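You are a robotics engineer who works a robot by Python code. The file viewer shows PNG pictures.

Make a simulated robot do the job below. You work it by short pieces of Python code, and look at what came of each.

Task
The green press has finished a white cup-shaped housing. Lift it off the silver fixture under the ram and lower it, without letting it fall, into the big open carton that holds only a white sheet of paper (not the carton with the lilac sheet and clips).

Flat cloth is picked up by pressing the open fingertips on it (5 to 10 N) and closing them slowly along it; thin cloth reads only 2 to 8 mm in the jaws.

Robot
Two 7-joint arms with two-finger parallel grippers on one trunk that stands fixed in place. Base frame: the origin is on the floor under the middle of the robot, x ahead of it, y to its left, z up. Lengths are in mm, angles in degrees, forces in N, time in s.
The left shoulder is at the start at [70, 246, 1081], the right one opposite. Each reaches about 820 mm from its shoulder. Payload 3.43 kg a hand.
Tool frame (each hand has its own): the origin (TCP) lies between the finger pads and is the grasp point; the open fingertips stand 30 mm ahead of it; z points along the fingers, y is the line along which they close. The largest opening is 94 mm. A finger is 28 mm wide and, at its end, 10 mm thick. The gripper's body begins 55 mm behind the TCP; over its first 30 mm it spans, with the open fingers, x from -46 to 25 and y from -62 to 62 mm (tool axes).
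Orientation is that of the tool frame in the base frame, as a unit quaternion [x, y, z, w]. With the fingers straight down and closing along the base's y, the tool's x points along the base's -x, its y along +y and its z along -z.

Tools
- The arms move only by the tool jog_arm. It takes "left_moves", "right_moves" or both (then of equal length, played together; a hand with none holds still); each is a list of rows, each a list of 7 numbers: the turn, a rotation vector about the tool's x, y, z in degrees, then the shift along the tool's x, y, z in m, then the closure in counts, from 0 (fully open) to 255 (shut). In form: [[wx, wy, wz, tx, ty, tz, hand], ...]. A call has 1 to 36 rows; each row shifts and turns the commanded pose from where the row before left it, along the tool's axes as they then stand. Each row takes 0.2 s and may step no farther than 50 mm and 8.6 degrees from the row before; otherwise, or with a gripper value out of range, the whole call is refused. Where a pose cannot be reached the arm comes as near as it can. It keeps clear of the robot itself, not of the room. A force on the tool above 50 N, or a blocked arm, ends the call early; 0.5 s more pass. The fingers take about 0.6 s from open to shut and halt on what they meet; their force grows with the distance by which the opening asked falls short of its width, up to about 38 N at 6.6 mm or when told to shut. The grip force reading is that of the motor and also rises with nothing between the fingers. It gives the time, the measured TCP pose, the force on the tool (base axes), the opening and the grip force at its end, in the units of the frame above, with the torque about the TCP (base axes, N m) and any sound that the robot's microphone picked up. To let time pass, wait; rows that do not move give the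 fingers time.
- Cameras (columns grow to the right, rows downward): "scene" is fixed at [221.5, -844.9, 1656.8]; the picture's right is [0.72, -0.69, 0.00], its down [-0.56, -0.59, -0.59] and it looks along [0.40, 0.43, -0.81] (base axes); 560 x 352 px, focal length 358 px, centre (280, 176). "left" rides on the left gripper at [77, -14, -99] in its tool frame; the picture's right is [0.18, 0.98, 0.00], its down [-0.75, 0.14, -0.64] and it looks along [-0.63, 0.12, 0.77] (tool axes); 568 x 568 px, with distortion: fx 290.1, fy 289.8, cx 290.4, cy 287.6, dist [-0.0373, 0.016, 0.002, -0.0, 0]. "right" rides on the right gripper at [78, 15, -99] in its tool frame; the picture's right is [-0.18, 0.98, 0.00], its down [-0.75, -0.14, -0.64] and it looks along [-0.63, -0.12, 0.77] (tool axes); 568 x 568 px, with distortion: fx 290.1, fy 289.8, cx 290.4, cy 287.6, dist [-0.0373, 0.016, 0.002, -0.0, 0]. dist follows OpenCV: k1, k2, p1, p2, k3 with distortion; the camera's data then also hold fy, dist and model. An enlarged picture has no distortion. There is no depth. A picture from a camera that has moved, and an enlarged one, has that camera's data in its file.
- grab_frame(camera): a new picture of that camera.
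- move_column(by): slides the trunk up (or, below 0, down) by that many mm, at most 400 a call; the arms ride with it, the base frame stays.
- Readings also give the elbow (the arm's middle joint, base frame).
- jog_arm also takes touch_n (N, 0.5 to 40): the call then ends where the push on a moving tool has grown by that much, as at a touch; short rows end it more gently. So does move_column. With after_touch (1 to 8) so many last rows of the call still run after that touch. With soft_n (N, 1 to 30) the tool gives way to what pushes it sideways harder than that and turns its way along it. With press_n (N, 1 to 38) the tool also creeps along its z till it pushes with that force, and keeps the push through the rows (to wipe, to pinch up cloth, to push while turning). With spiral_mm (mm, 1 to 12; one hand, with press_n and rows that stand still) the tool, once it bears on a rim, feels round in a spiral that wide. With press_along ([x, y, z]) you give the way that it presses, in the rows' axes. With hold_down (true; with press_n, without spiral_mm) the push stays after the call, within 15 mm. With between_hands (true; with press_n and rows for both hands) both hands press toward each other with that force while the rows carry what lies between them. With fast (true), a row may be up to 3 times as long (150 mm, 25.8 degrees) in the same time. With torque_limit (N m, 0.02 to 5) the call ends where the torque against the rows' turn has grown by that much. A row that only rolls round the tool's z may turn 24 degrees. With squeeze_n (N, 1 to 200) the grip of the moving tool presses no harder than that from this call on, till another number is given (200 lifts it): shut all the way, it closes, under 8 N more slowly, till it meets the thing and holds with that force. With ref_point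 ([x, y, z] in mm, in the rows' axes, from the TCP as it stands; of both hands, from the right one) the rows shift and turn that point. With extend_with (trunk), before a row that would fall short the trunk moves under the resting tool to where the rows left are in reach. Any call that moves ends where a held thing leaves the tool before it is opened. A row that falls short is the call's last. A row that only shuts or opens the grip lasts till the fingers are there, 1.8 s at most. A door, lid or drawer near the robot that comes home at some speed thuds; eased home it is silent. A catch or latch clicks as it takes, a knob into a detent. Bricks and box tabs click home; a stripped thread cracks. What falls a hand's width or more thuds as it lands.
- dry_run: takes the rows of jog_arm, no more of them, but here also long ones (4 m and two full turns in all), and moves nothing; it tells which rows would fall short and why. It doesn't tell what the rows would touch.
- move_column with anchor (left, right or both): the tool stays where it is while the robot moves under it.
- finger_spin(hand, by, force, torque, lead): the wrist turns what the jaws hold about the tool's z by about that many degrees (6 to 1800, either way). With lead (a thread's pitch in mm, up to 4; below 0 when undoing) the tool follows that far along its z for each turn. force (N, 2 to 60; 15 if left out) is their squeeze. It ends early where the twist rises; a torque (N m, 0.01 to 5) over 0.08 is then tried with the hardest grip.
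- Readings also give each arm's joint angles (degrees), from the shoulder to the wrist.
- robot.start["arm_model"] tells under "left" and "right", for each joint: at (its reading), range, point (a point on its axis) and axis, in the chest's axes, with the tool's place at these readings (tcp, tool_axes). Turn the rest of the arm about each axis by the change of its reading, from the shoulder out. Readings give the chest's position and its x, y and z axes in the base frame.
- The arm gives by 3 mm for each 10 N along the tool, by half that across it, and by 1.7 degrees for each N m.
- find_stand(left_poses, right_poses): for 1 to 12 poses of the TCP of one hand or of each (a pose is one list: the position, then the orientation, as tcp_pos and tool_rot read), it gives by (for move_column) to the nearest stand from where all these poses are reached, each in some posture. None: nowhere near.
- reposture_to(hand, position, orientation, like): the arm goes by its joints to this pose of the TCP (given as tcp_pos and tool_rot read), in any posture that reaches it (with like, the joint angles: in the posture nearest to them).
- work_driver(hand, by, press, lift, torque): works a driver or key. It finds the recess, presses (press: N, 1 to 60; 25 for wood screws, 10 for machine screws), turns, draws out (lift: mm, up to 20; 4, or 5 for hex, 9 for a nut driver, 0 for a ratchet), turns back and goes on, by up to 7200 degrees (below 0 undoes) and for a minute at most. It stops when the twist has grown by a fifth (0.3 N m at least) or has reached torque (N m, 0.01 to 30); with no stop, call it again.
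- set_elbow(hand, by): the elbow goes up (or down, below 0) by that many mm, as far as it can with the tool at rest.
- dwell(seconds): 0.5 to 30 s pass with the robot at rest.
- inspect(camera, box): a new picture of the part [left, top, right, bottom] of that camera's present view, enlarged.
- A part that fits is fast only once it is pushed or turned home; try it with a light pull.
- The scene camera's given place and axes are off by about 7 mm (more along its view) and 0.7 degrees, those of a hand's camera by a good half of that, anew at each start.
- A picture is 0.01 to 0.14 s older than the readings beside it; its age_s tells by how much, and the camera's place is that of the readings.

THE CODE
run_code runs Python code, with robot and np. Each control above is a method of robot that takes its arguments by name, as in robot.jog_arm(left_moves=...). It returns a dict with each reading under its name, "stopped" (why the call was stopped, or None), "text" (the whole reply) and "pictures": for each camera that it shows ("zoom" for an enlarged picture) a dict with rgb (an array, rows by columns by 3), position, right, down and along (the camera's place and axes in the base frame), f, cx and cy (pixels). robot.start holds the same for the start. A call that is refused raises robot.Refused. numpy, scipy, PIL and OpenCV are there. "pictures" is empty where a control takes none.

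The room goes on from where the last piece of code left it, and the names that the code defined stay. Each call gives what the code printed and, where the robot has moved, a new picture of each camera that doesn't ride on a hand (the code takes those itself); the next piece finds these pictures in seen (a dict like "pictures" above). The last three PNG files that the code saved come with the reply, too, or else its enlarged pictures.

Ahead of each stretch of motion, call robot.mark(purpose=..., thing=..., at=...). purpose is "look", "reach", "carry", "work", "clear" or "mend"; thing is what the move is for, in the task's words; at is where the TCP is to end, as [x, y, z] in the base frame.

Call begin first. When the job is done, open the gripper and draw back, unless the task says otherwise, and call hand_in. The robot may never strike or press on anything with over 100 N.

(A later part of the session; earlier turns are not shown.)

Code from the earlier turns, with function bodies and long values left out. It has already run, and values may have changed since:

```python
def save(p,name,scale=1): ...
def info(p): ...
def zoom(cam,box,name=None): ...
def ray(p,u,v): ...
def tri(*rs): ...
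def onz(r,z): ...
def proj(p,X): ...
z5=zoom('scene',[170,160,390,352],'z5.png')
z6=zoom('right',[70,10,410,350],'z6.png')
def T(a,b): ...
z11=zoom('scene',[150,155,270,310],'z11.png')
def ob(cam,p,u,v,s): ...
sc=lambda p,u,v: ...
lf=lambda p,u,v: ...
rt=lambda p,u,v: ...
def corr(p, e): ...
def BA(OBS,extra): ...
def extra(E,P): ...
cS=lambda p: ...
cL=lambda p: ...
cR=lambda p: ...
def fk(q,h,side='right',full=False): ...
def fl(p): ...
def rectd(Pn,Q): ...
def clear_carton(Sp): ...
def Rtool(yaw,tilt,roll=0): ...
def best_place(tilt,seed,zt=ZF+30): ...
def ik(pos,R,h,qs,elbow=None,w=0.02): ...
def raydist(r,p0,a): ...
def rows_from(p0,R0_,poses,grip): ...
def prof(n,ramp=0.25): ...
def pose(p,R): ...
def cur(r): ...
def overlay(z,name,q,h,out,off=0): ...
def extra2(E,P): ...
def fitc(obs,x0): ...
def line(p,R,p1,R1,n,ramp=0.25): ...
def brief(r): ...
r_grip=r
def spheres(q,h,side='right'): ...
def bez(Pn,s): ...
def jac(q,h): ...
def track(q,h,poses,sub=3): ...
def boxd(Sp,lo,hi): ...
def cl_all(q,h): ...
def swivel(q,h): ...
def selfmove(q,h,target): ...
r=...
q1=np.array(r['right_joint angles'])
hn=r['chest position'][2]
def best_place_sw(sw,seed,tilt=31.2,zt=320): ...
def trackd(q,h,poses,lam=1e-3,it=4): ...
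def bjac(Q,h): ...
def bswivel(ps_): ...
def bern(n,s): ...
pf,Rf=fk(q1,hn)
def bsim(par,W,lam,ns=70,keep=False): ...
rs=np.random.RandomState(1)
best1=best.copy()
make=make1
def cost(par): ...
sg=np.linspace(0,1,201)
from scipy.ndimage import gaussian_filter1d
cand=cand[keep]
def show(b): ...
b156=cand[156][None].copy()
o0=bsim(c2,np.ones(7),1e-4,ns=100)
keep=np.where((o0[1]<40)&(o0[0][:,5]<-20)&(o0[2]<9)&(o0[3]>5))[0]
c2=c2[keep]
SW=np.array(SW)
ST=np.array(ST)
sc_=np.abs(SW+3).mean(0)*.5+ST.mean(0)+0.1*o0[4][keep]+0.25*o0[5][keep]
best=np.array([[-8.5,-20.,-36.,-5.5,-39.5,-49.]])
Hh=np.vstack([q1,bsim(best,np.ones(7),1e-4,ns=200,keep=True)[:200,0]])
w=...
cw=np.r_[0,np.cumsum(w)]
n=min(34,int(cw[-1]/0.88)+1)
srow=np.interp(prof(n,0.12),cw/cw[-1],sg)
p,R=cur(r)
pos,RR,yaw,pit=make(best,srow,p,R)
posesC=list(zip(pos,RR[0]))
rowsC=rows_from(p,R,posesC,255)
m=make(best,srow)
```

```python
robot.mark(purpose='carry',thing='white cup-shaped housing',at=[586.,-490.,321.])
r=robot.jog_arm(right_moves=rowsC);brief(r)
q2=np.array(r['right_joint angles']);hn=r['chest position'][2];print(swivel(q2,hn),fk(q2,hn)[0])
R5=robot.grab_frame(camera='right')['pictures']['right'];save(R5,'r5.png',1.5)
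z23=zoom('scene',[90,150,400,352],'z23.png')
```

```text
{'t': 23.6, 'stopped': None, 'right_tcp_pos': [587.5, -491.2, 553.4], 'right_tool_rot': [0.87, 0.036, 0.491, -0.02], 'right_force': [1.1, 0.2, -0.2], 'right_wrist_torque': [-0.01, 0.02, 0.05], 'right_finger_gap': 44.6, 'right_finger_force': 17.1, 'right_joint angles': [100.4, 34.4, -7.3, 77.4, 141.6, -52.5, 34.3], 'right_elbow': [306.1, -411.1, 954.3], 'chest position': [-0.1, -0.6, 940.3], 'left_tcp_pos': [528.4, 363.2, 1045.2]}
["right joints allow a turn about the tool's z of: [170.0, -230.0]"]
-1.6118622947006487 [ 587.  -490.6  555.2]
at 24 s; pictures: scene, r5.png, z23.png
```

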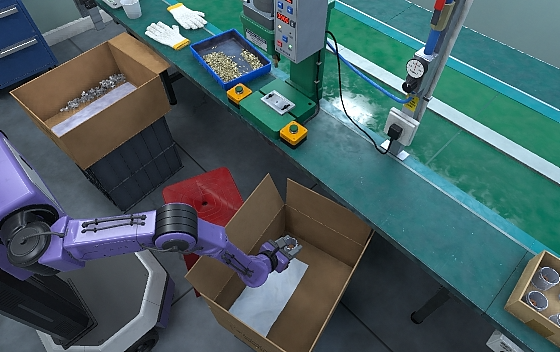

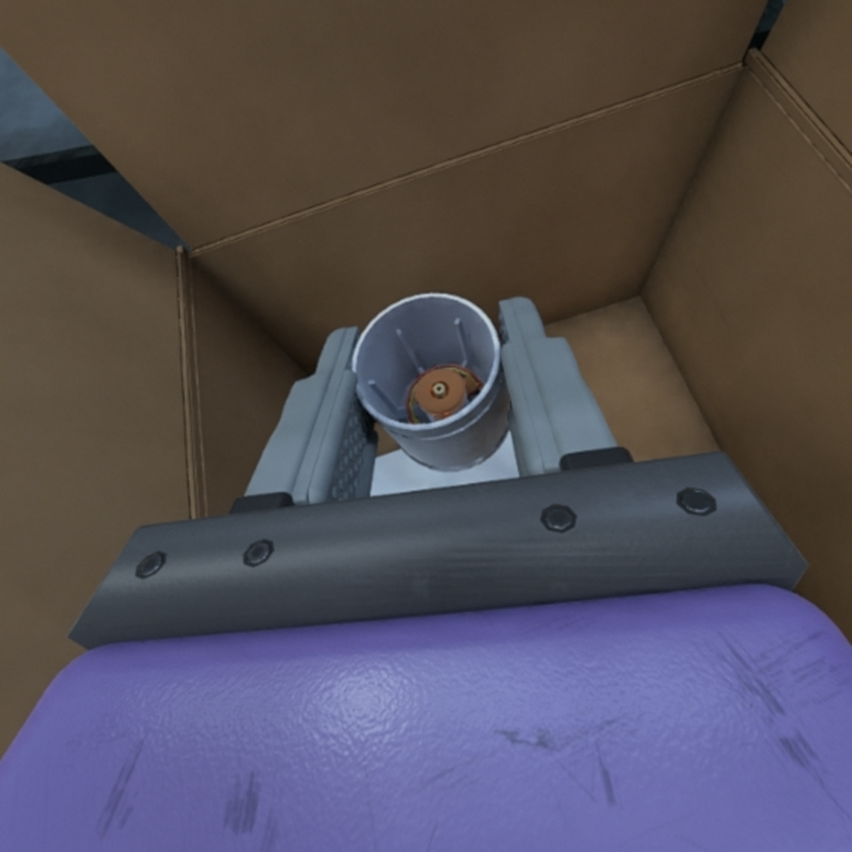

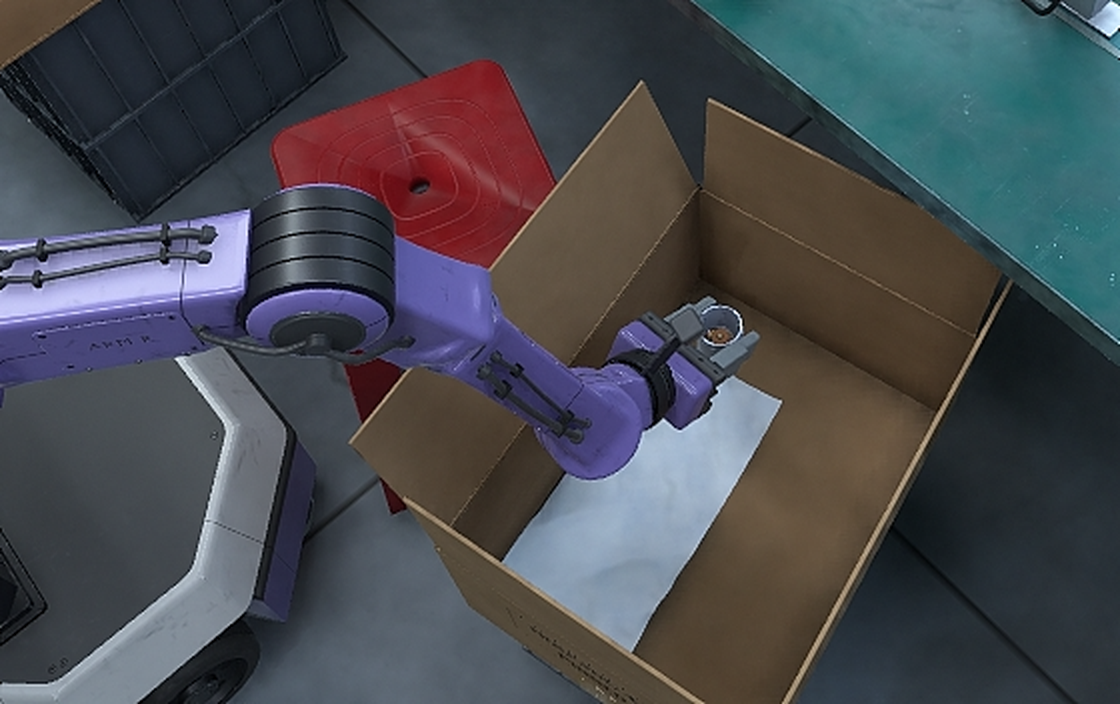

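```python
print('floor FR',tri(ray(cR(R5),640/1.5,295/1.5),ray(cR(z6),451/1.5,599/1.5)))
print('rim FR',tri(ray(cR(R5),746/1.5,64/1.5),ray(cR(z6),435/1.5,691/1.5),ray(cS(z5),868/2,317/2)))
print('rim FL',tri(ray(cR(R5),190/1.5,251/1.5),ray(cR(z6),692/1.5,597/1.5),ray(cS(z11),902/2,222/2)))
for z in (265,270,275,280,285): print(z,onz(ray(cR(R5),640/1.5,295/1.5),z),onz(ray(cR(z6),451/1.5,599/1.5),z),onz(ray(cS(z11),902/2,341/2),z))
for dz in (0,-100,-150,-180,-200,-215,-225,-235,-240):
    Sp,N=spheres(q2,hn+dz-1.5);D=clear_carton(Sp);print(dz,round(D.min(),1),N[D.min(0).argmin()],D.min(1).argmin())
pf2,Rf2=fk(q2,hn-212)
for dz in (-15,-22,-30):
    q=track(q2,hn-212,line(pf2,Rf2,pf2+[0,0,dz],Rf2,10))[-1];print(dz,fk(q,hn-212)[0],clear_carton(spheres(q,hn-213.5)[0]).min())
p,R=cur(r);print('cup axis',np.round(R@cur(r_grip)[1].T@[0,0,1]*57.3,2))
```

```text
floor FR (array([ 814.9, -662.6,  260.7]), [0.9, 0.9])
rim FR (array([ 804.1, -655.3,  488.4]), [0.0, 0.1, 0.1])
rim FL (array([ 723.4, -337. ,  492.1]), [1.4, 1.1, 0.5])
265 [ 812.8 -660.4  265. ] [ 811.5 -661.9  265. ] [ 728.9 -334.   265. ]
270 [ 809.4 -658.6  270. ] [ 808.6 -660.5  270. ] [ 727.1 -335.9  270. ]
275 [ 806.  -656.7  275. ] [ 805.6 -659.1  275. ] [ 725.3 -337.7  275. ]
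280 [ 802.7 -654.8  280. ] [ 802.7 -657.7  280. ] [ 723.4 -339.5  280. ]
285 [ 799.3 -652.9  285. ] [ 799.7 -656.3  285. ] [ 721.6 -341.4  285. ]
0 63.2 body 0
-100 28.3 body 0
-150 27.9 body 4
-180 27.9 body 4
-200 27.9 body 4
-215 26.4 fore0 3
-225 24.8 fore0 3
-235 21.5 elbow 3
-240 16.7 elbow 3
-15 [ 587.  -490.6  328.2] 25.8153740614014
-22 [ 587.  -490.6  321.2] 23.576151285221655
-30 [ 587.  -490.6  313.2] 16.19604767746479
cup axis [-0.1  0.5 57.3]
at 24 s; pictures: none, as the robot has not moved
```

```python
robot.mark(purpose='carry',thing='white cup-shaped housing',at=[587.,-491.,322.])
r=robot.move_column(by=-215);brief(r)
if r['stopped'] is None and np.linalg.norm(r['right_force'])<4:
    p,R=cur(r)
    r=robot.jog_arm(right_moves=rows_from(p,R,[(p-[0,0,2.0*(k+1)],R) for k in range(14)],255),touch_n=2.5);brief(r)
R6=robot.grab_frame(camera='right')['pictures']['right'];save(R6,'r6.png',1.5)
z24=zoom('scene',[150,210,350,352],'z24.png')
```

```text
{'t': 26.9, 'stopped': None, 'right_tcp_pos': [588.7, -492.2, 340.0], 'right_tool_rot': [0.87, 0.036, 0.491, -0.02], 'right_force': [0.1, -0.3, -0.7], 'right_wrist_torque': [-0.01, -0.01, -0.01], 'right_finger_gap': 44.6, 'right_finger_force': 17.1, 'right_joint angles': [100.4, 34.1, -7.6, 77.4, 141.7, -52.6, 34.7], 'right_elbow': [308.1, -412.1, 737.5], 'chest position': [0.3, 1.4, 724.2], 'left_tcp_pos': [528.5, 363.7, 829.7]}
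[]
{'t': 30.6, 'stopped': "stopped in row 14 (right hand): the force on the tool changed by as much as was asked; the commanded pose now lies on the row's line, as far along as the tool got", 'right_tcp_pos': [587.8, -491.4, 313.0], 'right_tool_rot': [0.87, 0.036, 0.491, -0.02], 'right_force': [-0.9, 0.3, 1.0], 'right_wrist_torque': [0.01, -0.01, 0.03], 'right_finger_gap': 44.6, 'right_finger_force': 16.9, 'right_joint angles': [94.2, 34.3, -4.4, 72.3, 142.1, -52.8, 34.9], 'right_elbow': [310.1, -411.1, 712.0], 'chest position': [0.1, 1.5, 724.1], 'left_tcp_pos': [528.4, 363.9, 829.3]}
["right joints allow a turn about the tool's z of: [160.0, -230.0]", "stopped in row 14 (right hand): the force on the tool changed by as much as was asked; the commanded pose now lies on the row's line, as far along as the tool got"]
at 31 s; pictures: scene, r6.png, z24.png
```

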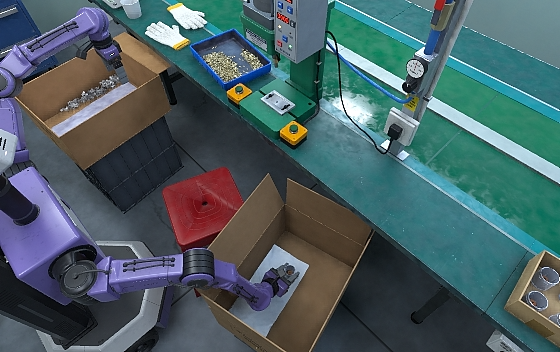

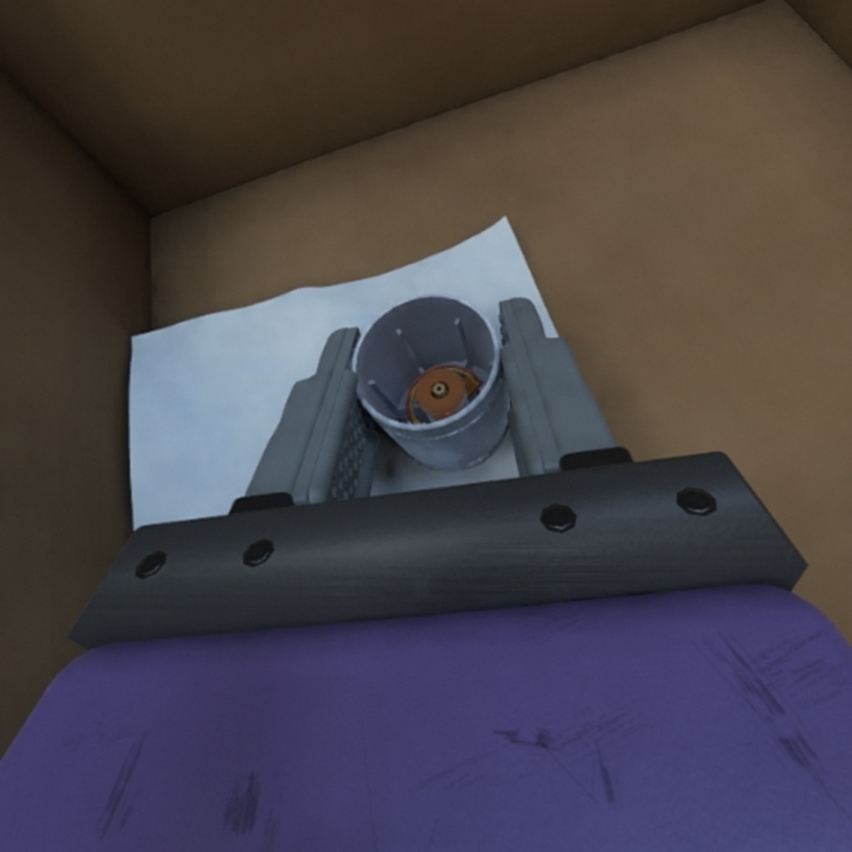

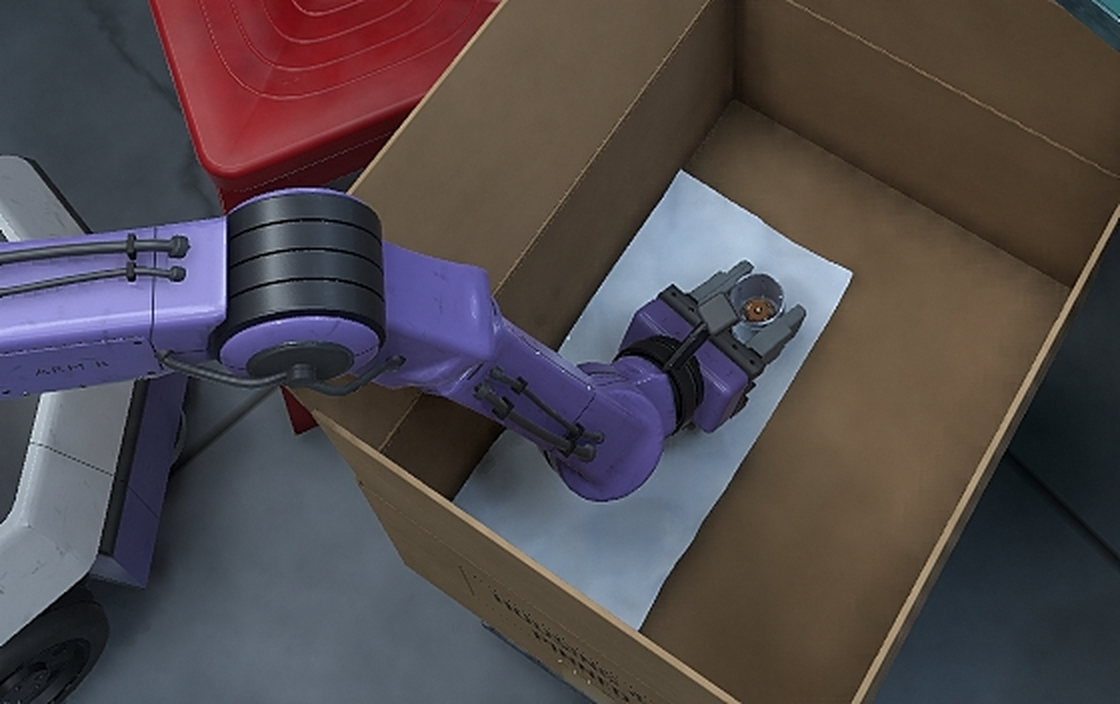

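```python
print('paper FR',tri(ray(cR(R6),505/1.5,216/1.5),ray(cS(z24),853/2,272/2),ray(cR(z6),529/1.5,505/1.5)))
print('paper FL',tri(ray(cR(R6),132/1.5,337/1.5),ray(cS(z24),682/2,170/2)))
print('floor FL',tri(ray(cR(R6),150/1.5,217/1.5),ray(cS(z24),735/2,99/2)))
print('floor FR',tri(ray(cR(R6),783/1.5,-3/1.5),ray(cR(R5),640/1.5,295/1.5),ray(cR(z6),451/1.5,599/1.5)))
print('cup bottom',r['right_tcp_pos'][2]-(843.9-800.6))
q3=np.array(r['right_joint angles']);print(clear_carton(spheres(q3,r['chest position'][2])[0]).min())
z25=zoom('right',[190,160,390,360],'z25.png')
```

```text
paper FR (array([ 682.1, -517.5,  284.5]), [2.2, 2.3, 2.8])
paper FL (array([ 638. , -361.9,  297.5]), [1.6, 1.6])
floor FL (array([ 721.7, -338.1,  281.5]), [2.2, 2.2])
floor FR (array([ 804.6, -657.5,  276.9]), [0.5, 1.5, 1.0])
cup bottom 269.70000000000005
17.12633788142483
at 31 s; pictures: z25.png
```

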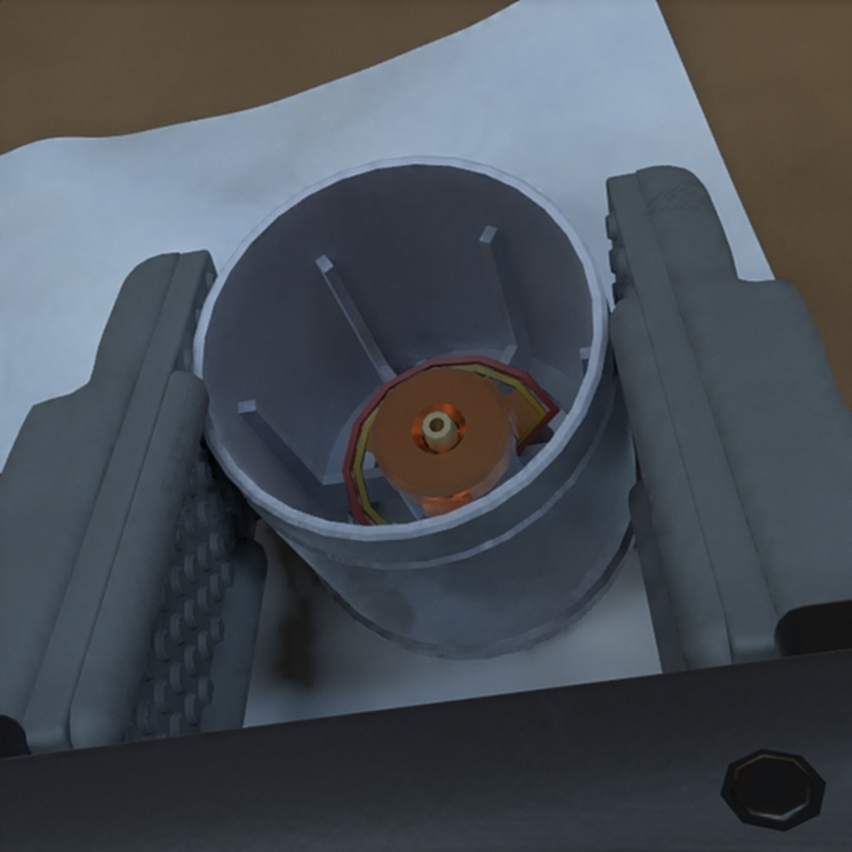

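```python
p,R=cur(r)
robot.mark(purpose='clear',thing='white cup-shaped housing',at=[float(p[0]),float(p[1]),float(p[2]+395)])
r=robot.jog_arm(right_moves=[[0,0,0,0,0,0,110],[0,0,0,0,0,0,0]]);brief(r)
if r['right_finger_gap']>80:
    R7=robot.grab_frame(camera='right')['pictures']['right'];save(R7,'r7.png',1.5)
    r=robot.move_column(by=395);brief(r)
R8=robot.grab_frame(camera='right')['pictures']['right'];save(R8,'r8.png',1.5)
z26=zoom('scene',[170,160,390,352],'z26.png')
```

```text
{'t': 31.7, 'stopped': None, 'right_tcp_pos': [587.8, -491.1, 312.3], 'right_tool_rot': [0.869, 0.034, 0.493, -0.022], 'right_force': [-0.2, 0.4, 0.2], 'right_wrist_torque': [0.0, 0.02, -0.01], 'right_finger_gap': 93.7, 'right_finger_force': 0.0, 'right_joint angles': [94.0, 34.6, -4.1, 72.3, 142.1, -53.2, 34.9], 'right_elbow': [308.4, -412.0, 711.4], 'chest position': [0.2, 1.5, 724.1], 'left_tcp_pos': [528.5, 363.8, 829.3]}
["right joints allow a turn about the tool's z of: [160.0, -230.0]"]
{'t': 37.0, 'stopped': None, 'right_tcp_pos': [588.4, -490.7, 707.6], 'right_tool_rot': [0.869, 0.035, 0.493, -0.023], 'right_force': [-0.1, -0.7, -0.4], 'right_wrist_torque': [0.0, 0.0, 0.03], 'right_finger_gap': 93.7, 'right_finger_force': 0.1, 'right_joint angles': [93.8, 34.6, -4.0, 72.0, 142.0, -53.1, 35.1], 'right_elbow': [310.3, -410.7, 1106.2], 'chest position': [0.6, 0.3, 1120.3], 'left_tcp_pos': [529.7, 363.2, 1224.5]}
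[]
at 37 s; pictures: scene, r7.png, r8.png, z26.png
```

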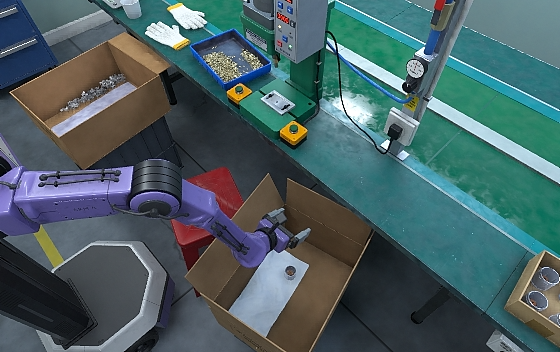

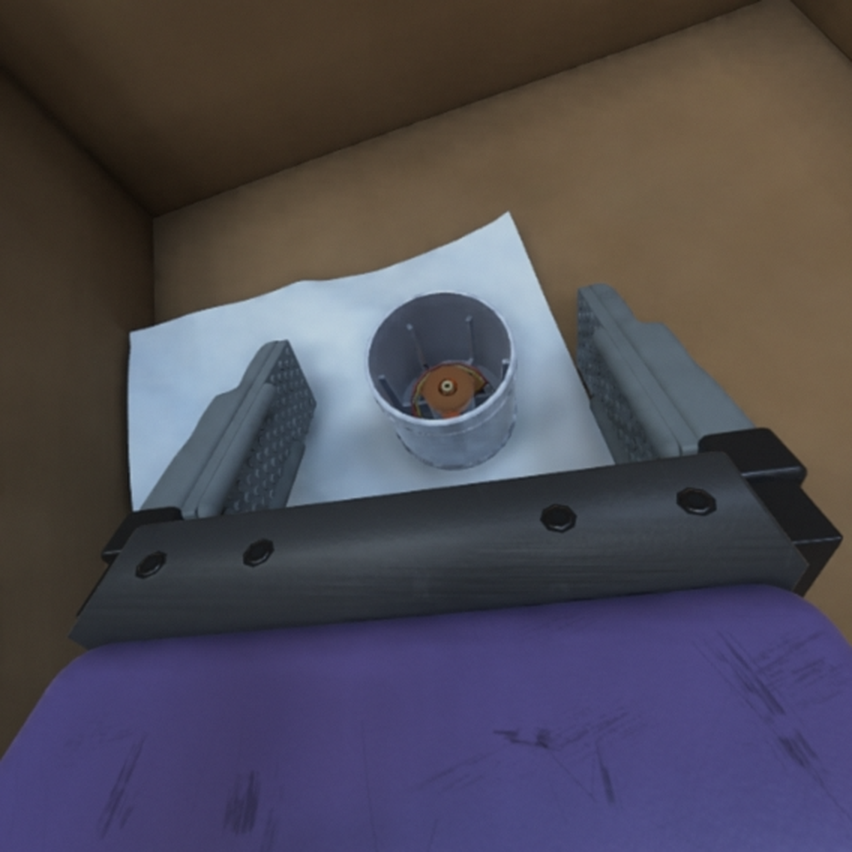

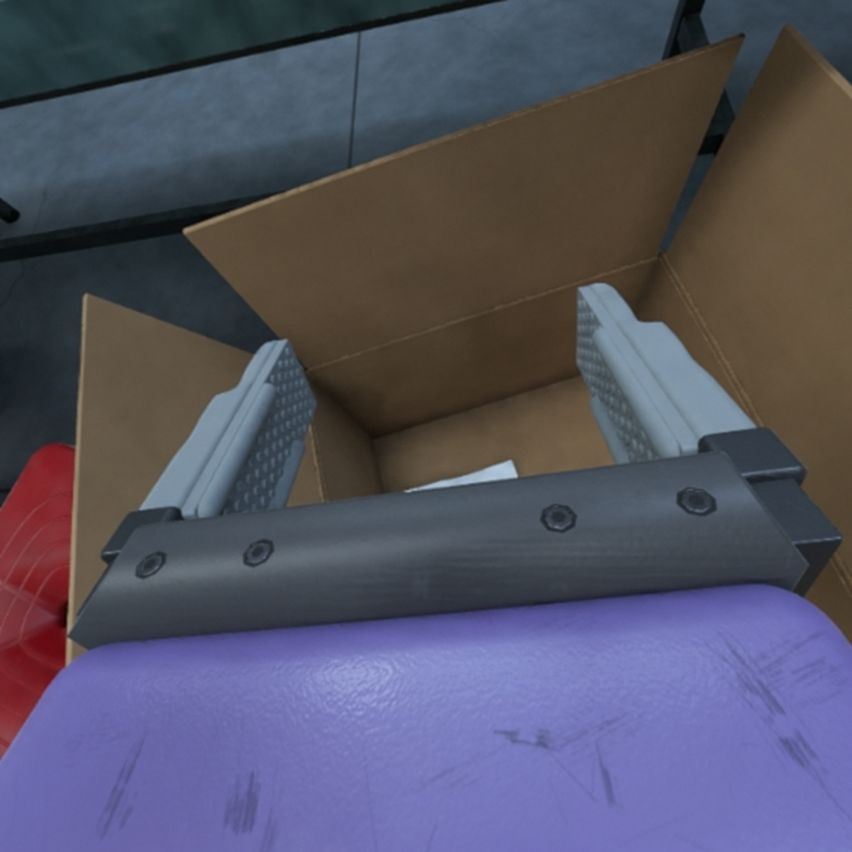

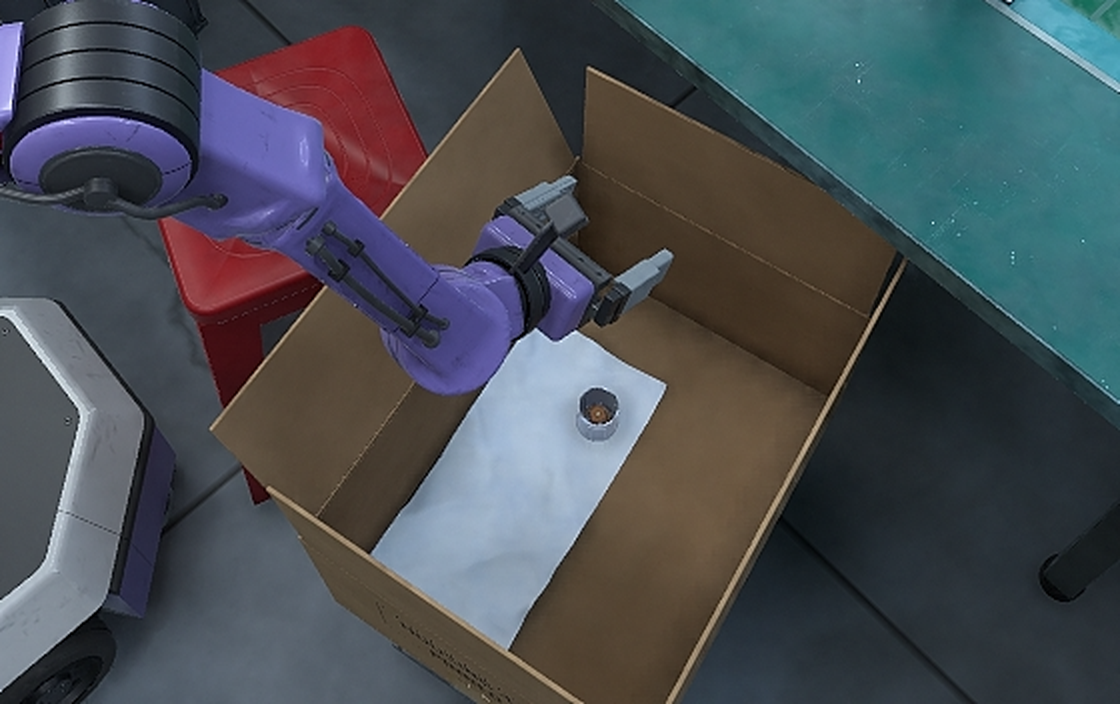

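Request:
hand_in()

```text
Handed in.
```

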